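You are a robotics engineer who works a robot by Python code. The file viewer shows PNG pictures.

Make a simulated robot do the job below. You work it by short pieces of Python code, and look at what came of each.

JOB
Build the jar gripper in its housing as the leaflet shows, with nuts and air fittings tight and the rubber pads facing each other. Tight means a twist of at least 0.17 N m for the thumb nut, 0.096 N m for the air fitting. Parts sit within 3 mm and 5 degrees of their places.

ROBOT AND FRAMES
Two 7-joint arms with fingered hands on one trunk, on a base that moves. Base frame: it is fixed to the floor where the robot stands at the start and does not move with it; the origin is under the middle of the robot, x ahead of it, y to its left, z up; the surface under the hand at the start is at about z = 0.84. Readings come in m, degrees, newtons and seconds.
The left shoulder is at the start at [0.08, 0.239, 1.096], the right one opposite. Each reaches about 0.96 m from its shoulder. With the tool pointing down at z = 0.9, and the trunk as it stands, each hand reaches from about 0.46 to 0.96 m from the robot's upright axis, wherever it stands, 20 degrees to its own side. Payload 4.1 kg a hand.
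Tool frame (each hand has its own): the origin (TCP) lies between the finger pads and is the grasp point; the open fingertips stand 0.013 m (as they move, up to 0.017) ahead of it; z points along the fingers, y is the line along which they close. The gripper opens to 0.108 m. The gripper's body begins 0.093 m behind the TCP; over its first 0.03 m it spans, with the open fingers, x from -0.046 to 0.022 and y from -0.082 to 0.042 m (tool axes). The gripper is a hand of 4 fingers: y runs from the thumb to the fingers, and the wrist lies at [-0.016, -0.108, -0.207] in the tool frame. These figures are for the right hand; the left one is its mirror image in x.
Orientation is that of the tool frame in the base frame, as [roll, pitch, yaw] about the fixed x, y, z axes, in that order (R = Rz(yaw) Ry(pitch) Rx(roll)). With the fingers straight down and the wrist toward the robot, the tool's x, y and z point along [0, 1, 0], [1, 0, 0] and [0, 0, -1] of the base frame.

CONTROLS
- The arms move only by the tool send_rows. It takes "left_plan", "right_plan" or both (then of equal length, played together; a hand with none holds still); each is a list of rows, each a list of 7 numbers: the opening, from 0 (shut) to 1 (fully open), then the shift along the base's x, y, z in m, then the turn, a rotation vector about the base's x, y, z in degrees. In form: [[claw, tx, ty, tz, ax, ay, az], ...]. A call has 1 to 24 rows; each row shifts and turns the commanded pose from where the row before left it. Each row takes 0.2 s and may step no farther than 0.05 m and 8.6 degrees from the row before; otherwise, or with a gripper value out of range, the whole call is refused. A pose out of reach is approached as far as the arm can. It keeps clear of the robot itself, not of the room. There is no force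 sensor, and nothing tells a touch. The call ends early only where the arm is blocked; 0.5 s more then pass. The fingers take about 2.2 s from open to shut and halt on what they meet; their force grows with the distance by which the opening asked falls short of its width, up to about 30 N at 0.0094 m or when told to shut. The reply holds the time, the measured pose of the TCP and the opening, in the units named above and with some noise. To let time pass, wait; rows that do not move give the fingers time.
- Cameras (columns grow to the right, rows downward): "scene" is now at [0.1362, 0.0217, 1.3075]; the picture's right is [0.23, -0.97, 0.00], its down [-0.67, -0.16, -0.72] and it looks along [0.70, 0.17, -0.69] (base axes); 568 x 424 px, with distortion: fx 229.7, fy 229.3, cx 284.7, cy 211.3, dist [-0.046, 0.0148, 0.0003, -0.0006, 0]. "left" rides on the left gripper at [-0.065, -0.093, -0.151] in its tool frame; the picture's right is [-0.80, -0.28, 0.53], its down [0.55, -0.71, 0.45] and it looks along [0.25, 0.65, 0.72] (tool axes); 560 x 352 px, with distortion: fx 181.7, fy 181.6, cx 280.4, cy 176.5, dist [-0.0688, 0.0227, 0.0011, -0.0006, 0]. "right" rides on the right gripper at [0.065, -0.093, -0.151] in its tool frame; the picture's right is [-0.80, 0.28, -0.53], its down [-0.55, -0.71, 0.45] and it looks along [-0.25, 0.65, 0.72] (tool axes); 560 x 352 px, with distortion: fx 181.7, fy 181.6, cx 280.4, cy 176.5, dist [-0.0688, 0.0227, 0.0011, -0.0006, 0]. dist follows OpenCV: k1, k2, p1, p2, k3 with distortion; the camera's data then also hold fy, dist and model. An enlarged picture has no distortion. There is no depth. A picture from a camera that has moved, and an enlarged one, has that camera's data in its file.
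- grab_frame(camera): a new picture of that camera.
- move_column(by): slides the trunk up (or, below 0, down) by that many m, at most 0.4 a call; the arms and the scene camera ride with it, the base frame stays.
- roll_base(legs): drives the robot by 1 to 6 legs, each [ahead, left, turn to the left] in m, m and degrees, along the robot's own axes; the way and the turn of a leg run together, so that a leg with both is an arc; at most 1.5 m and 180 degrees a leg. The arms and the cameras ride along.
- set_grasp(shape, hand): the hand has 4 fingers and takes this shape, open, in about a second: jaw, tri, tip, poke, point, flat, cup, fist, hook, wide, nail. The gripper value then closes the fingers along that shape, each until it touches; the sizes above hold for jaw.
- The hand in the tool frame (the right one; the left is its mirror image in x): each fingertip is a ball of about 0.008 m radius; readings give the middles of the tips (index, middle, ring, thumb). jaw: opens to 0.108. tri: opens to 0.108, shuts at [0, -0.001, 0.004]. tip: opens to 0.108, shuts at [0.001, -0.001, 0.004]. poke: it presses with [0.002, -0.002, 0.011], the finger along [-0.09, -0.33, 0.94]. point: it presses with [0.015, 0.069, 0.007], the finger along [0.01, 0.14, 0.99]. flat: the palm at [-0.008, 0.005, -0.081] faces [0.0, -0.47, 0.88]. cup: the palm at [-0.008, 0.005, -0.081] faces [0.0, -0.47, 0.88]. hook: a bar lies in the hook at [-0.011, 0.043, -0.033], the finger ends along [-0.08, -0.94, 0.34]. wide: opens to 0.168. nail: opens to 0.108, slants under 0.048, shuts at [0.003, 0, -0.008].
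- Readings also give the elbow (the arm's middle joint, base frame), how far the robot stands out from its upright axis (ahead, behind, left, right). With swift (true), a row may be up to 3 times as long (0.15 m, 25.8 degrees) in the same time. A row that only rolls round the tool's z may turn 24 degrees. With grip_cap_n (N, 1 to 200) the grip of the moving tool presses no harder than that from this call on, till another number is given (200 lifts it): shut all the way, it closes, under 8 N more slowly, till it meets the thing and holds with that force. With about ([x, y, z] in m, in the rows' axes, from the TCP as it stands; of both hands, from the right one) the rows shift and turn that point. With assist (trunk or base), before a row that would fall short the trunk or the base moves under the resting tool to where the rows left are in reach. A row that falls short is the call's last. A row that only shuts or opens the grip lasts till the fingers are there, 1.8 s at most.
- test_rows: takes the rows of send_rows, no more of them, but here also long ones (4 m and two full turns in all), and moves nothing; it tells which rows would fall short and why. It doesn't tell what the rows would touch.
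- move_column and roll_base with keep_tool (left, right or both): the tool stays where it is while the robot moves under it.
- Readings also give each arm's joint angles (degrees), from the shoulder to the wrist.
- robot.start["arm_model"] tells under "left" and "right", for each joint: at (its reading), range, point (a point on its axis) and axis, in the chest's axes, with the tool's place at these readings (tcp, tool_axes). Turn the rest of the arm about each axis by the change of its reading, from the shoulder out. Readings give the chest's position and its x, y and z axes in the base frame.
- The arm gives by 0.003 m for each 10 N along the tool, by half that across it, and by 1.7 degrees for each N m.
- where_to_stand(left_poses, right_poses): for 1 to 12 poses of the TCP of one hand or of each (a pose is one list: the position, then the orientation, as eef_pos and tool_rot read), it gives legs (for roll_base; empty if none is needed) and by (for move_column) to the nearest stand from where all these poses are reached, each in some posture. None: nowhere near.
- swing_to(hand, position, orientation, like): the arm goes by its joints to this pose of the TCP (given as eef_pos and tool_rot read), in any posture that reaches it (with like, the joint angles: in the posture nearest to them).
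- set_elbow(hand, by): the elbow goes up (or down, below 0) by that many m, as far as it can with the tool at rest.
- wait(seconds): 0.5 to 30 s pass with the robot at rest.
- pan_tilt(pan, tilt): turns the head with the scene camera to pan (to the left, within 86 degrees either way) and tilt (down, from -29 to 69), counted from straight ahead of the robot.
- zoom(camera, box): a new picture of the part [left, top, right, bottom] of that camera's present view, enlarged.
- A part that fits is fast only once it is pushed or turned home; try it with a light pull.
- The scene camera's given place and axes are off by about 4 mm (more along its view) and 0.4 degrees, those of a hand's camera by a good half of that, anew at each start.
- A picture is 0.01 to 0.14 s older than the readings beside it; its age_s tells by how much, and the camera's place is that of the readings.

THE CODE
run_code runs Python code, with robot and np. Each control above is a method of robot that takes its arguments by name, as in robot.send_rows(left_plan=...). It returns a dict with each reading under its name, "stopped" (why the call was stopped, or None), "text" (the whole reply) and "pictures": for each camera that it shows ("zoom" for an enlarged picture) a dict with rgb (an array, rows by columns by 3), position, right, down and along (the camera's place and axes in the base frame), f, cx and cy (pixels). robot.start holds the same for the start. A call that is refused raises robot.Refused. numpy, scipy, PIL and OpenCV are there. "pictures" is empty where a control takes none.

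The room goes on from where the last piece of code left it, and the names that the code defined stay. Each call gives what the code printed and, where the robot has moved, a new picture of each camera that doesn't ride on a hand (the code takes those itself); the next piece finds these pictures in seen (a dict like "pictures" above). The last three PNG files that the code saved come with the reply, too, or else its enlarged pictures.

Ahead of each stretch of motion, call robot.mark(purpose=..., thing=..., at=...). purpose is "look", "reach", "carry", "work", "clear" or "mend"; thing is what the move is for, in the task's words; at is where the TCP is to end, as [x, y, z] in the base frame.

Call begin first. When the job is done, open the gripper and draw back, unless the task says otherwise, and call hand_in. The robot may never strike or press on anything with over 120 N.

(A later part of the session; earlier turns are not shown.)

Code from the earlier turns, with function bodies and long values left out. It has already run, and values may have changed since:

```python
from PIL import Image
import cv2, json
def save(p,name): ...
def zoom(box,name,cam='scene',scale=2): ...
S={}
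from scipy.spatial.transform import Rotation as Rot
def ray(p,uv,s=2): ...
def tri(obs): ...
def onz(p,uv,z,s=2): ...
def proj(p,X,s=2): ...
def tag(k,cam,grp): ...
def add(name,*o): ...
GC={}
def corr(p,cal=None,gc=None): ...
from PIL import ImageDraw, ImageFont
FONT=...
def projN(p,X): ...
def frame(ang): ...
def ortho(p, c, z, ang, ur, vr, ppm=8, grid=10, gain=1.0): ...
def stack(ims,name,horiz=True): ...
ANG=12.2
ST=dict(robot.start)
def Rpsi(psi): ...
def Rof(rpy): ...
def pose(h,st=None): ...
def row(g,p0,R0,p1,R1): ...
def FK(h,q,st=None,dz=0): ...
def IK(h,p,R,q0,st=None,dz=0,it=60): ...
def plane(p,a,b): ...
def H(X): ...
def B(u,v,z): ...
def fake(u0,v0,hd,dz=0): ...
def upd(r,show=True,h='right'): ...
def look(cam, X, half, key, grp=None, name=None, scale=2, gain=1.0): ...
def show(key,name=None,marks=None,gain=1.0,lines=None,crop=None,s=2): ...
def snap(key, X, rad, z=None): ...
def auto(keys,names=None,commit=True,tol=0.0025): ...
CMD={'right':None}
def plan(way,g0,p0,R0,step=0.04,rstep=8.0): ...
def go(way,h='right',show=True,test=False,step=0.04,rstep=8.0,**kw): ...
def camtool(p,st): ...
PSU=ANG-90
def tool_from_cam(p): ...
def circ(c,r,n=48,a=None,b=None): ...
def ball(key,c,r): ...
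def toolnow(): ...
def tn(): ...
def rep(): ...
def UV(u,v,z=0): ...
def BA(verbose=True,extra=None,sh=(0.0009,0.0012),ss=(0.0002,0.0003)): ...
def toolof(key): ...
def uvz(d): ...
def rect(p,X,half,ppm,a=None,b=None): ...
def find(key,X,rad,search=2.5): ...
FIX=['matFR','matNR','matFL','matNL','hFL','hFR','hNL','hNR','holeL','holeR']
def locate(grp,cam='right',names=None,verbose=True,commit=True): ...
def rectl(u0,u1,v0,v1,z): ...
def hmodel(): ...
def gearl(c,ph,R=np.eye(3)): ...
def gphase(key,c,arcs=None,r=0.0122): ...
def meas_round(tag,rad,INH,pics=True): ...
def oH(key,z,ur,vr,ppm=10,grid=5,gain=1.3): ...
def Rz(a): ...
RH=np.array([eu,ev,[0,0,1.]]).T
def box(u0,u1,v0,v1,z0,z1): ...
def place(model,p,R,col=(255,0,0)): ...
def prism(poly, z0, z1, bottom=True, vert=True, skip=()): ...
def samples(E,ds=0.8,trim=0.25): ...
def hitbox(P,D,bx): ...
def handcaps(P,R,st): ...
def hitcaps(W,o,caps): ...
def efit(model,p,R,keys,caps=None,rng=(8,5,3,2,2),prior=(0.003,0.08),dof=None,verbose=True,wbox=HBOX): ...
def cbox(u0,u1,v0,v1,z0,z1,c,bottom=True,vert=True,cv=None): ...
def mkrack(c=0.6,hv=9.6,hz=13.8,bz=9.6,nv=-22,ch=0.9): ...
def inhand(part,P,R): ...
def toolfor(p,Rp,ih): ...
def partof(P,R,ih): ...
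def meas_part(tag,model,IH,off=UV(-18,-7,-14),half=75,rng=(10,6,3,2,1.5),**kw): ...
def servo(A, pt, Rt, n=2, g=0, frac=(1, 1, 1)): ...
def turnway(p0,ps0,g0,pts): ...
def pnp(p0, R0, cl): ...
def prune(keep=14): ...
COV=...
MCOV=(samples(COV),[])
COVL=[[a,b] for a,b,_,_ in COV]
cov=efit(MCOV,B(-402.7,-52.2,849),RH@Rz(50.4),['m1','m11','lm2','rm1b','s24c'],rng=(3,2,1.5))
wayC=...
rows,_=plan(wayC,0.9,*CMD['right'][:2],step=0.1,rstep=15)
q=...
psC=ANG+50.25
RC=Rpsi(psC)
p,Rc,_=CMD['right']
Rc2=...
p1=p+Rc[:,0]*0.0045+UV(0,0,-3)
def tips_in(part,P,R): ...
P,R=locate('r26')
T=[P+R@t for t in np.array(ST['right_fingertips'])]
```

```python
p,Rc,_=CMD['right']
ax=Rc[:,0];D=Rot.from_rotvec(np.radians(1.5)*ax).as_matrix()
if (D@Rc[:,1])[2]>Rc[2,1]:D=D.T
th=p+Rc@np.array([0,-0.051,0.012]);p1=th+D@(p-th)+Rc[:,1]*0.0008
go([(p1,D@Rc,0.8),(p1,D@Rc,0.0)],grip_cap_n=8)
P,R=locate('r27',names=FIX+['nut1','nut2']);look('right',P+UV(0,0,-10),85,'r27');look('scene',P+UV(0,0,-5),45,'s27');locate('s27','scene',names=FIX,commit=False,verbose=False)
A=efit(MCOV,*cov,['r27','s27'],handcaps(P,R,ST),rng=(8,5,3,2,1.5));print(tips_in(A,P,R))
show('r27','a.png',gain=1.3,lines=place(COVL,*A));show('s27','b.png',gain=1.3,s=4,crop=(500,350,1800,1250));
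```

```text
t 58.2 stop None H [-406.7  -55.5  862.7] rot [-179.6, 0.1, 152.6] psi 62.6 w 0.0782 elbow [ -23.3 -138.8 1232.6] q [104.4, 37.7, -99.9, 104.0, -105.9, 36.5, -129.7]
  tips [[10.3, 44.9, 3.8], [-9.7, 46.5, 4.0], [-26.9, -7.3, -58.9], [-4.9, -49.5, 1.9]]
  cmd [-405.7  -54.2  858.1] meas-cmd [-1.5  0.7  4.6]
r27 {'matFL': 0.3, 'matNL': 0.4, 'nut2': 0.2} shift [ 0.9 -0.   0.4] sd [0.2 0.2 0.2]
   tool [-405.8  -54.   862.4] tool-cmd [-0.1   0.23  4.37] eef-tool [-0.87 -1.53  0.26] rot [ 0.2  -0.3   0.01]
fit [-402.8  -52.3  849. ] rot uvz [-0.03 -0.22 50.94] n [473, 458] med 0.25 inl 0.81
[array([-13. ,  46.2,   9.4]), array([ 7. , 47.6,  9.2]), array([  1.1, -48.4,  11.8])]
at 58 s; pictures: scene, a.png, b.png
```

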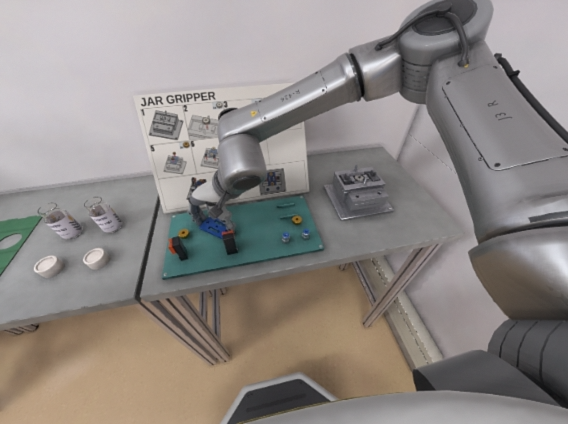

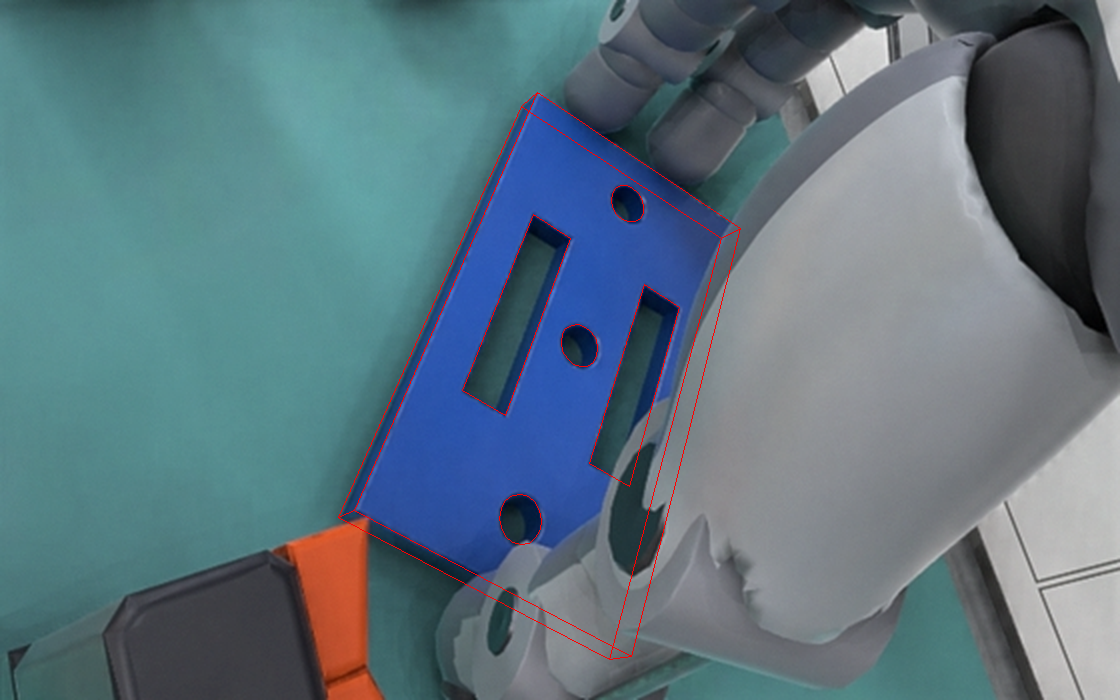

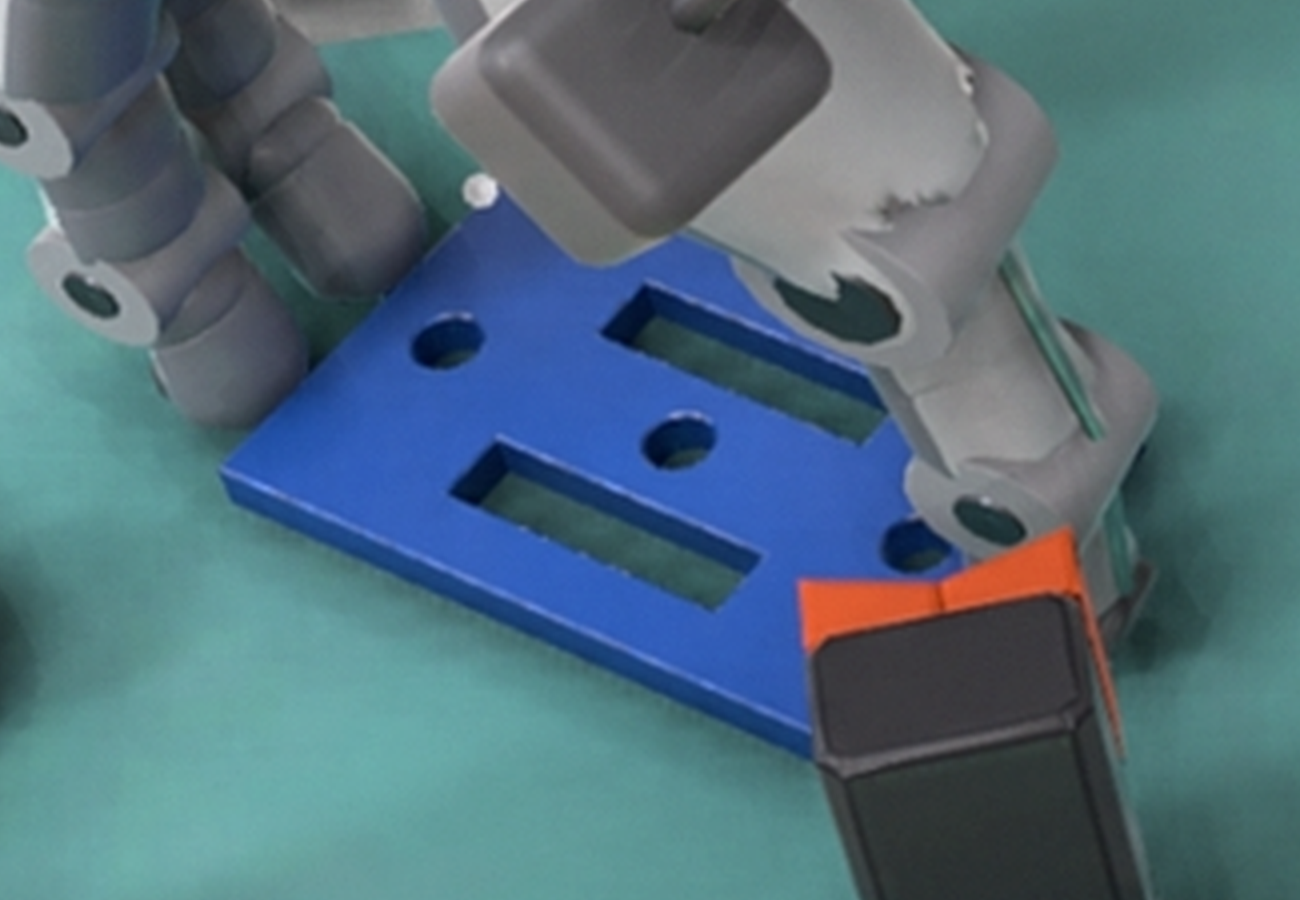

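```python
robot.mark(purpose='carry',thing='cover plate onto the studs',at=B(3,0,918).round(4).tolist())
p,Rc,_=CMD['right'];IH=inhand(A,P,R)
go([(p+UV(0,0,3),Rc,0,2),(p+UV(0,0,14),Rc,0,3)])
P,R=locate('r28',names=FIX+['nut1','nut2']);look('right',P+UV(0,0,-10),85,'r28');look('scene',P+UV(0,0,-5),45,'s28');locate('s28','scene',names=FIX,commit=False,verbose=False)
A=efit(MCOV,*partof(P,R,IH),['r28','s28'],handcaps(P,R,ST),rng=(10,8,5,3,2,1.5));print(tips_in(A,P,R))
show('r28','a.png',gain=1.3,lines=place(COVL,*A));show('s28','b.png',gain=1.3,s=4,crop=(500,350,1800,1250));
```

```text
t 59.7 stop None H [-404.6  -54.8  874.1] rot [-179.0, 0.2, 152.5] psi 62.5 w 0.0565 elbow [ -20.9 -139.4 1243.5] q [105.8, 38.1, -100.3, 103.8, -102.7, 36.5, -131.8]
  tips [[8.3, 35.4, 3.7], [-9.9, 34.8, 4.2], [-26.5, -8.3, -60.2], [-4.3, -35.4, 3.3]]
  cmd [-405.7  -54.2  872.1] meas-cmd [-0.3 -1.2  2. ]
r28 {'matFL': 0.3, 'matNL': 0.5, 'nut2': 0.5} shift [ 0.2 -0.1  0.3] sd [0.2 0.2 0.2]
   tool [-404.8  -54.   873.2] tool-cmd [0.98 0.28 1.15] eef-tool [ 0.16 -0.8   0.87] rot [-0.35  0.21  0.04]
fit [-400.6  -54.1  861.4] rot uvz [ 18.13 -18.98  53.67] n [179, 167] med 0.36 inl 0.73
[array([-5.8, 37.9, 13.8]), array([10.4, 37.5,  5.4]), array([  5. , -32.7,   5.6])]
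at 62 s; pictures: scene, a.png, b.png
```

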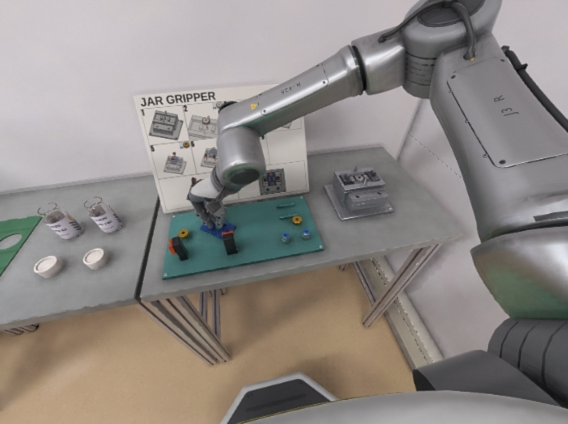

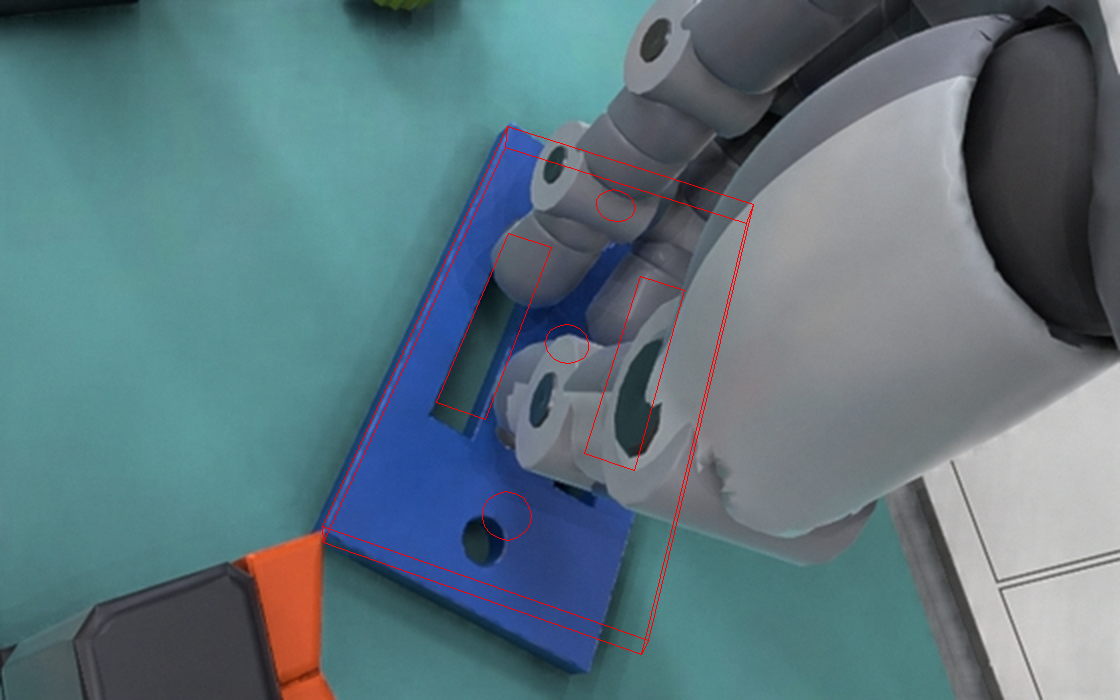

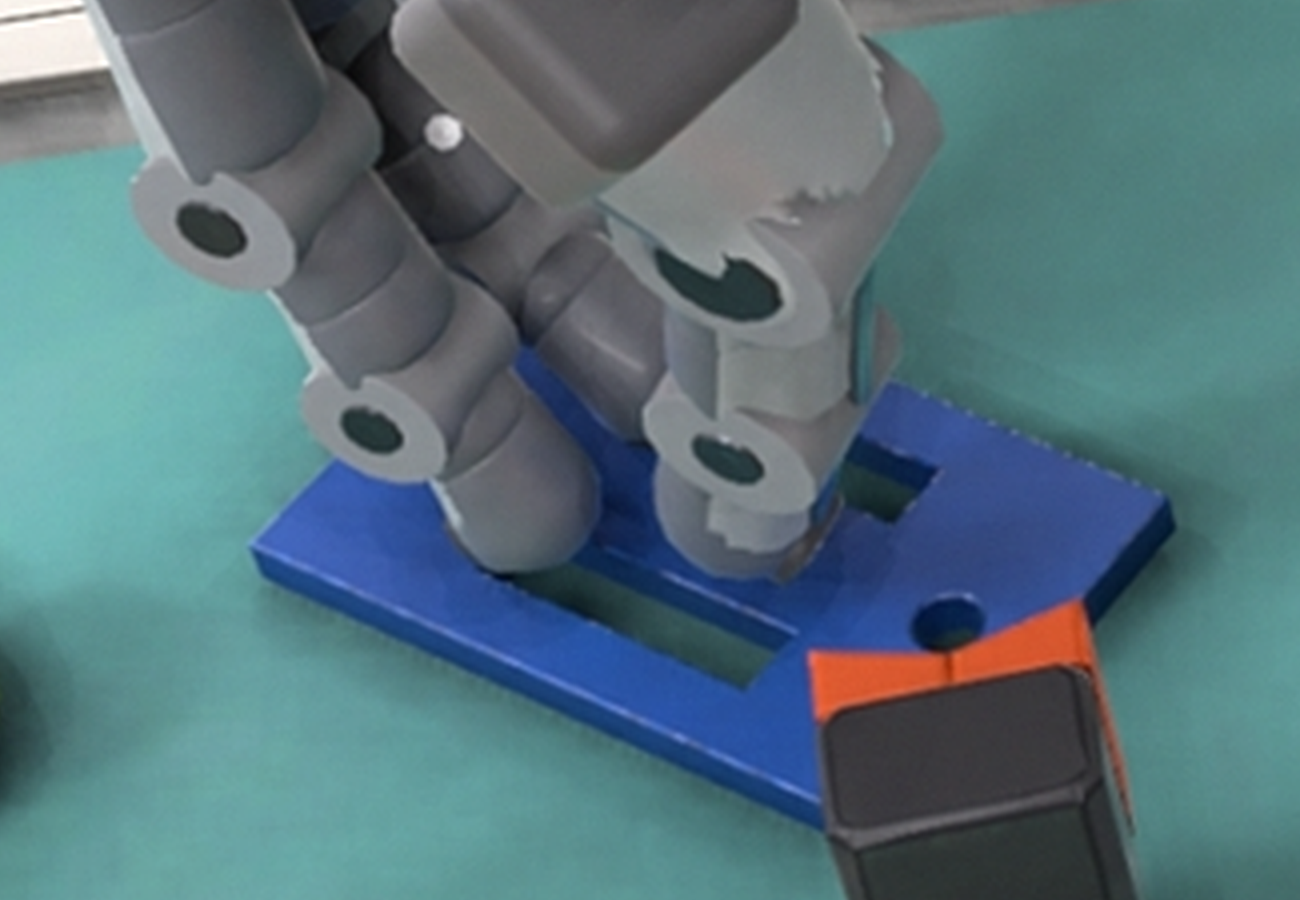

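```python
cov=efit(MCOV,*cov,['r28','s28'],handcaps(P,R,S['r28']['st']),rng=(8,5,3,2,1.5))
robot.mark(purpose='mend',thing='cover plate, new grip by its web',at=B(-402.6,-52.1,860).round(4).tolist())
ycov=Rot.from_matrix(RH.T@cov[1]).as_euler('zyx',degrees=True)[0]
psN=PSU+ycov;RN=Rpsi(psN)
pc=np.r_[cov[0][:2],0.884]-RN@np.array([0.002,0,0])
go([(CMD['right'][0]+UV(0,0,12),Rpsi(psC-8),0.0),(pc,RN,0.0)],rstep=8.4,show=False)
upd(robot.set_grasp(shape='nail',hand='right'));CMD['right']=(*CMD['right'][:2],1.0)
go([(pc,RN,0.14)],grip_cap_n=8)
P,R=locate('r29',names=FIX+['nut1','nut2']);look('right',P+UV(0,0,0),46,'r29');look('scene',P+UV(0,0,0),40,'s29')
T=[P+R@t for t in np.array(ST['right_fingertips'])]
show('r29','a.png',gain=1.3,lines=[ball('r29',T[i],.008) for i in (0,3)]);show('s29','b.png',gain=1.3,s=4,crop=(550,350,1750,1250),lines=[ball('s29',T[i],.008) for i in (0,3)]);
```

```text
fit [-401.4  -52.9  849.2] rot uvz [-0.77 -2.93 49.94] n [316, 284] med 0.36 inl 0.77
t 65.1 stop None H [-399.7  -55.   884.4] rot [-179.9, 0.4, 62.1] psi -27.9 w 0.1032 elbow [-163.  -137.7 1247.8] q [111.7, 18.3, -97.4, 91.6, -96.1, 90.3, -46.7]
  tips [[1.4, 60.1, 4.1], [-10.6, -5.8, -48.1], [-27.2, -7.4, -62.3], [-6.6, -57.4, 1.9]]
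t 67.7 stop None H [-399.7  -54.9  884.4] rot [-179.9, 0.4, 62.1] psi -27.9 w 0.0152 elbow [-163.  -137.7 1247.8] q [111.7, 18.3, -97.4, 91.6, -96.1, 90.2, -46.8]
  tips [[2.0, 15.1, -6.8], [-9.4, -4.1, -51.5], [-26.9, -7.6, -60.5], [0.6, -17.0, -8.8]]
  cmd [-399.9  -54.1  884. ] meas-cmd [-0.7 -0.3  0.4]
r29 {'matFL': 0.4, 'nut2': 0.4} shift [-0.5  0.3  0.8] sd [0.2 0.2 0.2]
   tool [-400.   -56.2  884.1] tool-cmd [-0.15 -2.02  0.09] eef-tool [0.33 1.26 0.31] rot [-0.26  0.28 -0.02]
at 68 s; pictures: scene, a.png, b.png
```

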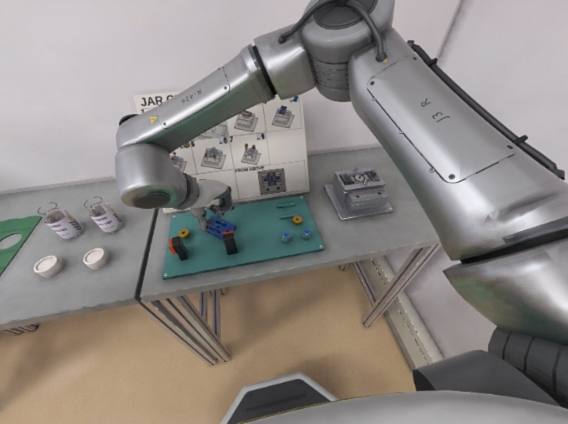

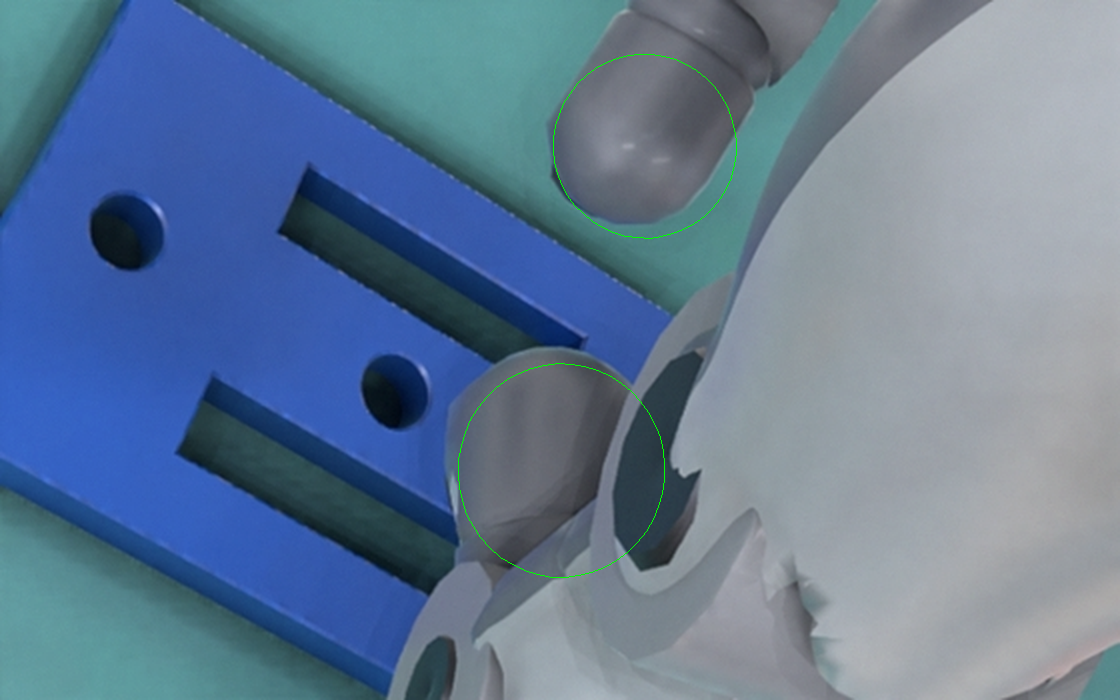

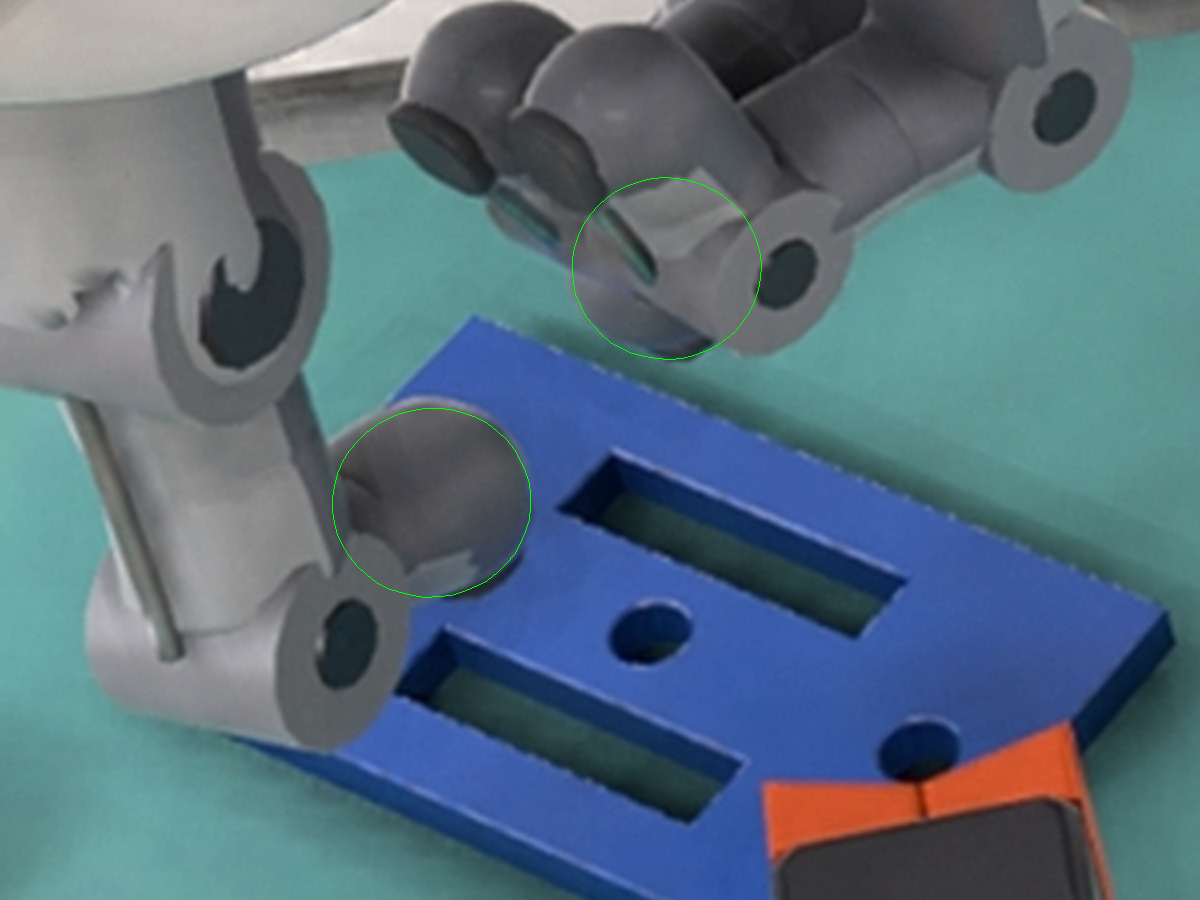

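```python
def side(key,P,R,x,yr=(-50,50),zr=(-40,15),ppm=11,gain=1.5):
    p=corr(S[key]);ys=np.arange(yr[0],yr[1],1/ppm);zs=np.arange(zr[0],zr[1],1/ppm);Y,Z=np.meshgrid(ys,zs)
    W=P+(x*R[:,0]+Y[...,None]*R[:,1]+Z[...,None]*R[:,2])/1000;m=projN(p,W).astype(np.float32)
    im=Image.fromarray(np.clip(cv2.remap(np.ascontiguousarray(p['rgb']),m[...,0],m[...,1],cv2.INTER_CUBIC)*gain,0,255).astype(np.uint8));d=ImageDraw.Draw(im,'RGBA')
    for y in range(yr[0],yr[1],5):d.line([(y-yr[0])*ppm,0,(y-yr[0])*ppm,im.height],fill=(255,255,0,60));d.text(((y-yr[0])*ppm+2,2),str(y),fill=(255,255,0),font=FONT)
    for z in range(zr[0],zr[1],5):d.line([0,(z-zr[0])*ppm,im.width,(z-zr[0])*ppm],fill=(255,255,0,60));d.text((2,(z-zr[0])*ppm),str(z),fill=(255,255,0),font=FONT)
    return im
stack([side('s29',P,R,-9.5),side('s29',P,R,-4.5)],'a.png',False)
P17,R17=toolof('r17_f')
stack([side('s17',P17,R17,8.5),side('s17',P17,R17,4)],'b.png',False)
look('left',P,46,'l29');show('l29','c.png',gain=1.3);
```

```text
at 68 s; pictures: a.png, b.png, c.png
```

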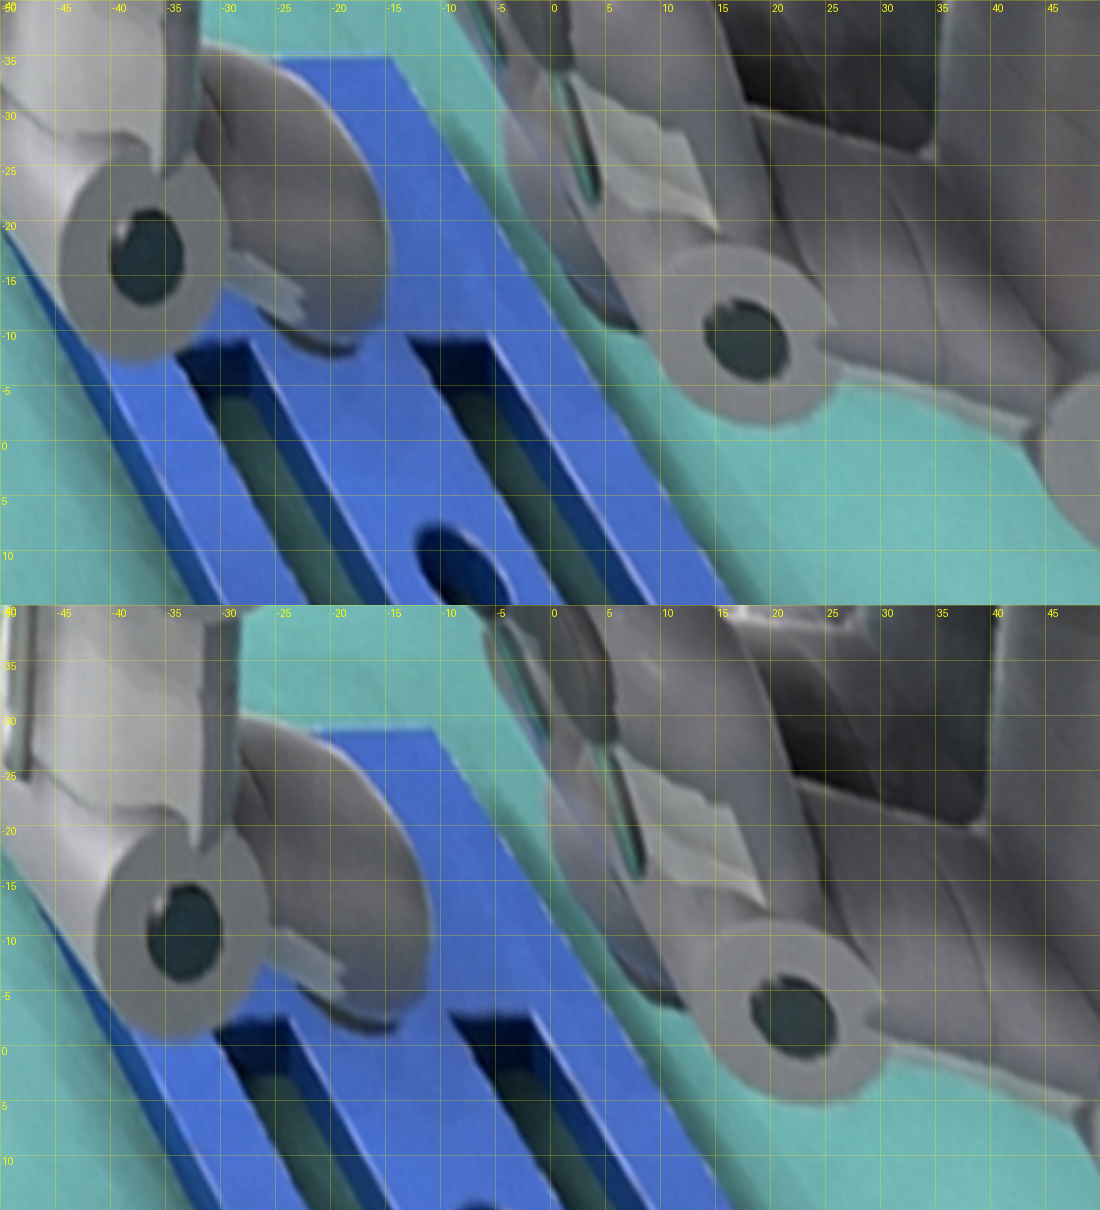

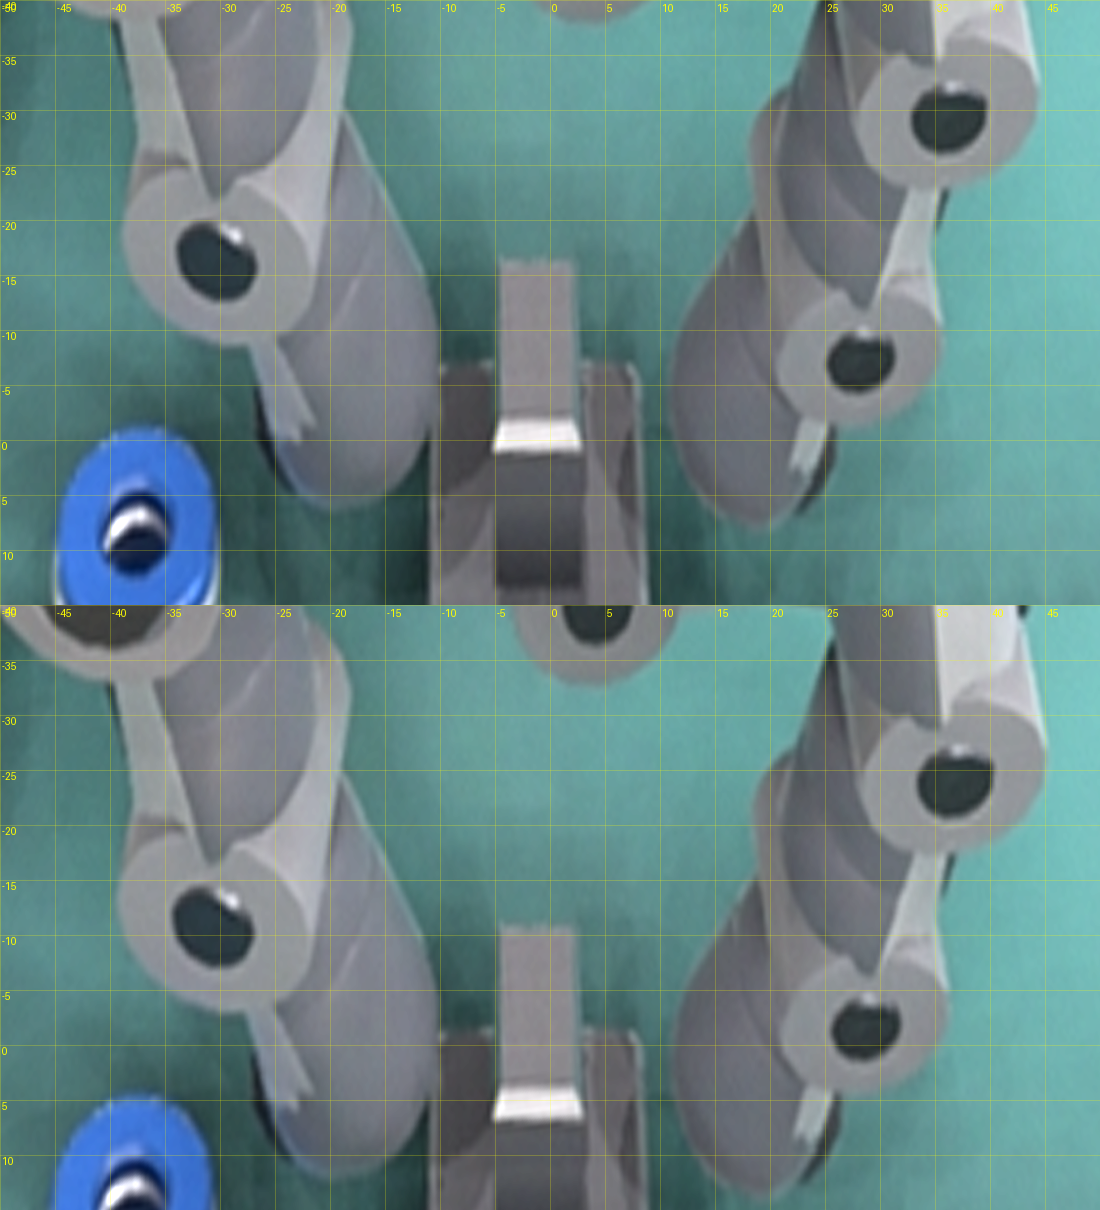

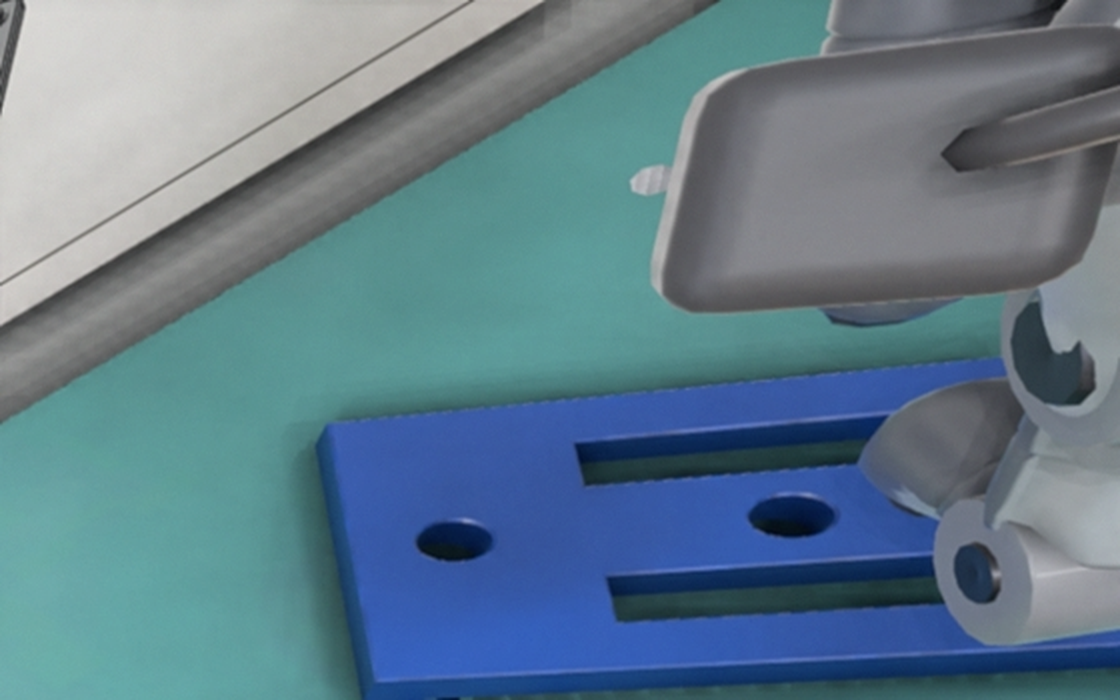

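```python
cov=efit(MCOV,B(-402.6,-52.2,848.9),RH@Rz(50.5),['r29','s29'],handcaps(P,R,ST),rng=(8,5,3,2,1.5),prior=(0.003,[0.002,0.002,0.08]))
ycov=Rot.from_matrix(RH.T@cov[1]).as_euler('zyx',degrees=True)[0]
psN=PSU+ycov;RN=Rpsi(psN)
want=np.r_[cov[0][:2],0.8585]-RN@np.array([0.0015,-0.0007,0])
pc=want-(P-CMD['right'][0])*[1,1,0];print(H(want),H(pc))
go([(pc+UV(0,0,8),RN,0.115,2),(pc,RN,0.115,2)],grip_cap_n=8)
P,R=locate('r30',names=FIX+['nut1','nut2']);look('right',P+UV(0,0,0),46,'r30');look('scene',P+UV(0,0,0),40,'s30');look('left',P,46,'l30')
print(tips_in(cov,P,R))
show('r30','a.png',gain=1.3);show('s30','b.png',gain=1.3,s=4,crop=(550,350,1750,1250));show('l30','c.png',gain=1.3);
```

```text
fit [-401.2  -52.   847.3] rot uvz [ 0.92 -0.19 50.89] n [315, 511] med 0.25 inl 0.83
[-399.6  -52.4  858.5] [-399.5  -50.4  858.5]
t 69.4 stop None H [-398.3  -50.8  858.5] rot [179.8, -0.1, 63.0] psi -27.0 w 0.0134 elbow [-162.7 -134.6 1231.8] q [109.8, 17.5, -98.9, 91.5, -98.7, 88.4, -45.8]
  tips [[2.9, 13.3, -8.0], [-9.4, -4.1, -51.5], [-26.9, -7.6, -60.5], [1.4, -15.2, -9.3]]
  cmd [-399.5  -50.4  858.5] meas-cmd [-0.2 -1.2  0. ]
r30 {'matFL': 0.3, 'nut2': 0.3} shift [-0.9  0.5  0.9] sd [0.2 0.2 0.2]
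   tool [-397.9  -51.4  859. ] tool-cmd [ 1.51 -1.04  0.53] eef-tool [-0.37  0.64 -0.53] rot [ 0.19 -0.15 -0.14]
[array([16.1,  0.8, 19.5]), array([ -0.7, -11.3,  63.3]), array([-12.4,  -0.6,  21.2])]
at 69 s; pictures: scene, a.png, b.png, c.png
```

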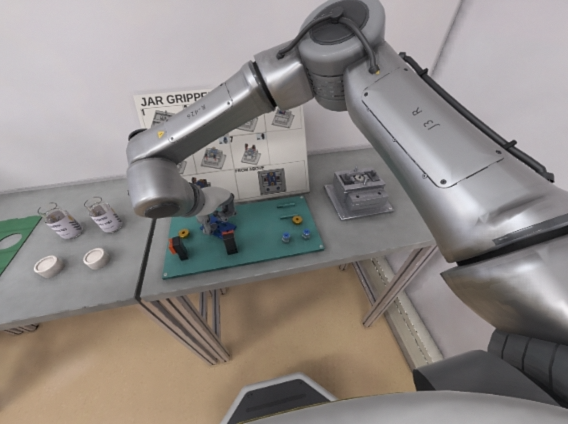

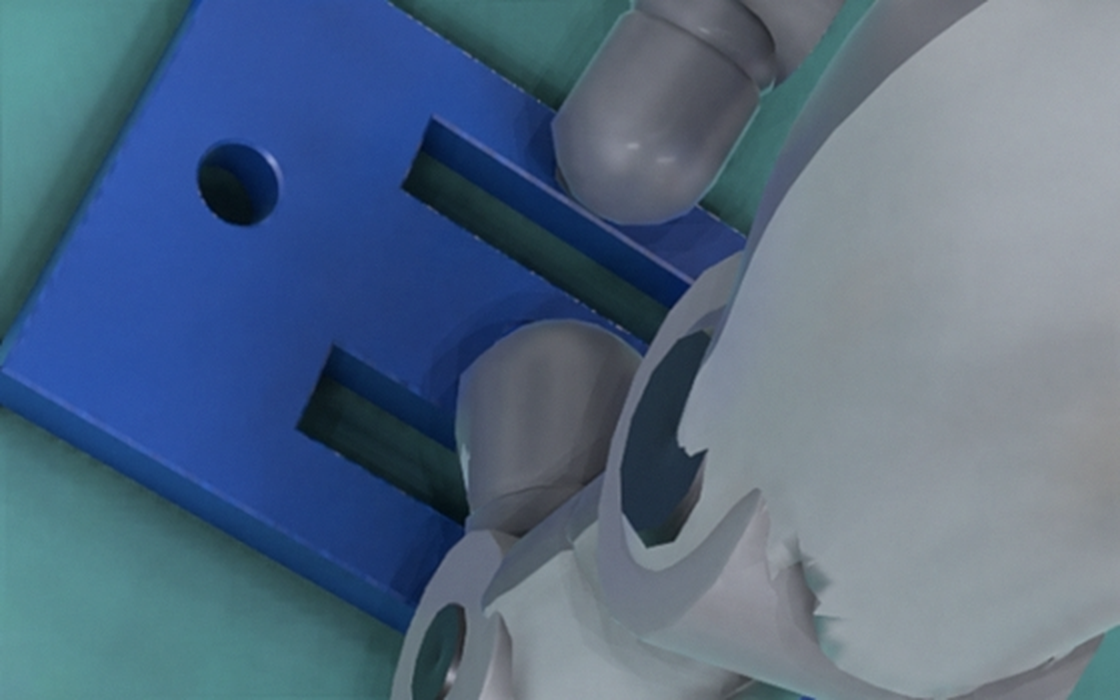

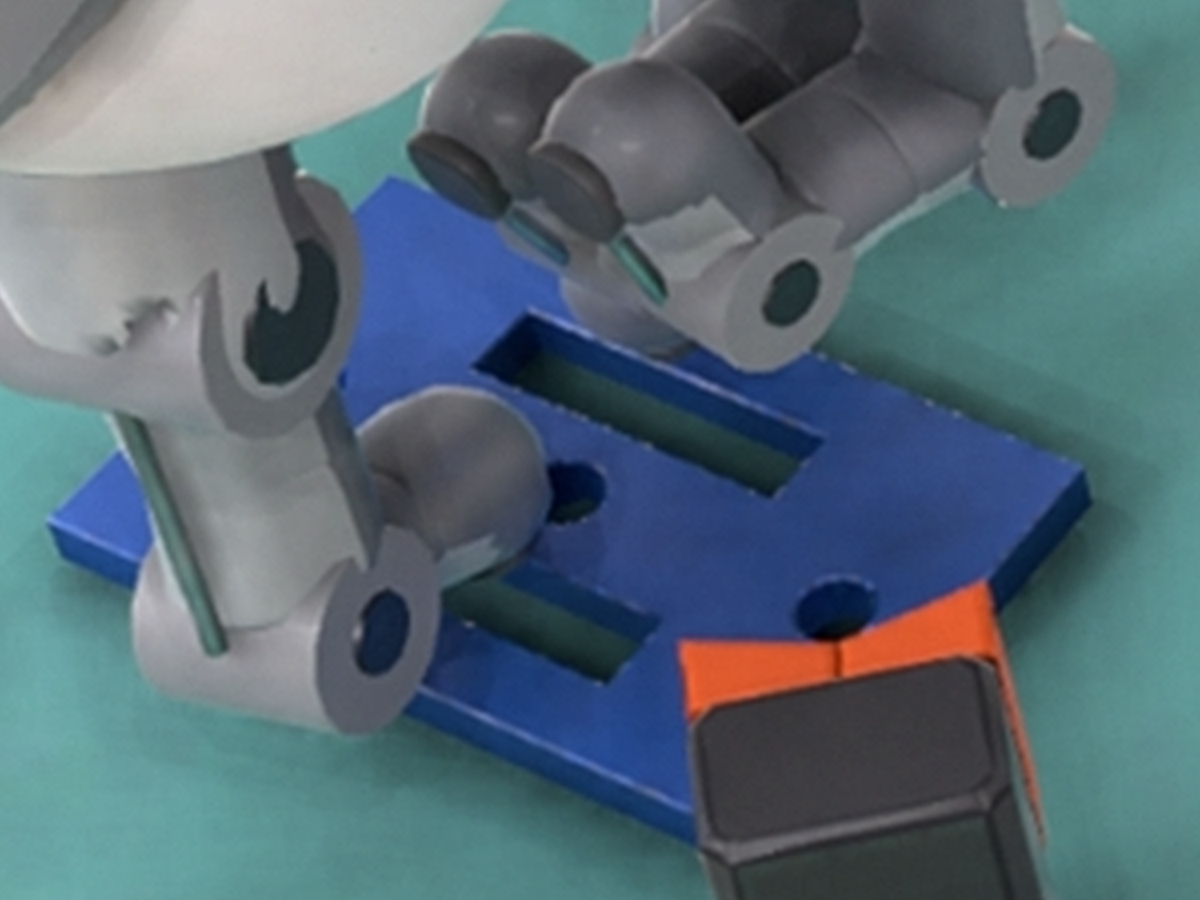

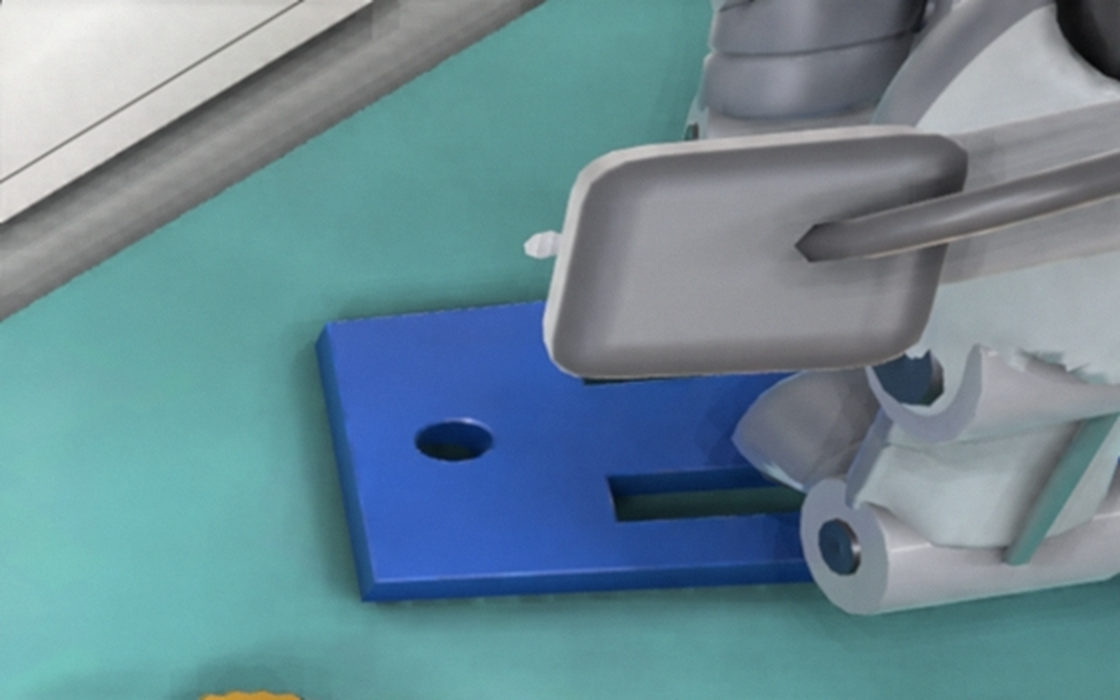

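```python
locate('s30','scene',names=FIX,commit=False)
caps=handcaps(P,R,ST)
cov=efit(MCOV,B(-402,-52.5,848.9),RH@Rz(50.5),['s30'],caps,rng=(5,3,2,1.5),prior=(np.array([0.003,0.003,0.00001]),[0.0001,0.0001,0.08]))
def relocate(key,model,part,caps,**kw):
    a=efit(model,*part,[key],caps,rng=(10,6,3,2,1.5),prior=(0.005,0.001),**kw)
    g=S[key]['grp'];p=S[key];Rc=np.array([p['right'],p['down'],p['along']]).T
    GC[g]=GC.get(g,np.zeros(6))+np.r_[Rc.T@(part[0]-a[0]),0,0,0];P,R=toolof(key);print('tool',H(P),'tool-cmd',uvz(P-CMD['right'][0]));return P,R
P,R=relocate('r30',MCOV,cov,caps);print(tips_in(cov,P,R))
T=[P+R@t for t in np.array(ST['right_fingertips'])]
show('r30','a.png',gain=1.3,lines=place(COVL,*cov)+[ball('r30',T[i],.008) for i in (0,3)]);show('s30','b.png',gain=1.3,s=4,crop=(550,350,1750,1250),lines=place(COVL,*cov)+[ball('s30',T[i],.008) for i in (0,3)]);
```

```text
s30 {'matFR': 0.8, 'matNR': 0.5, 'matNL': 0.7, 'hFL': 0.2, 'hNL': 0.5, 'hNR': 0.2, 'holeL': 0.2, 'holeR': 0.2} shift [ 0.1  0.1 -0.1] sd [0.1 0.1 0.2]
fit [-400.9  -53.6  848.9] rot uvz [ 0.   -0.   50.59] n [299] med 0.27 inl 0.74
fit [-398.9  -52.7  846.1] rot uvz [ 0.74 -2.3  50.19] n [267] med 0.23 inl 0.87
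tool [-400.   -52.3  861.9] tool-cmd [-0.52 -1.93  3.37]
[array([14.8,  3. , 21. ]), array([-2.6, -9.5, 64.4]), array([-13.7,   1.4,  22.3])]
at 69 s; pictures: a.png, b.png
```

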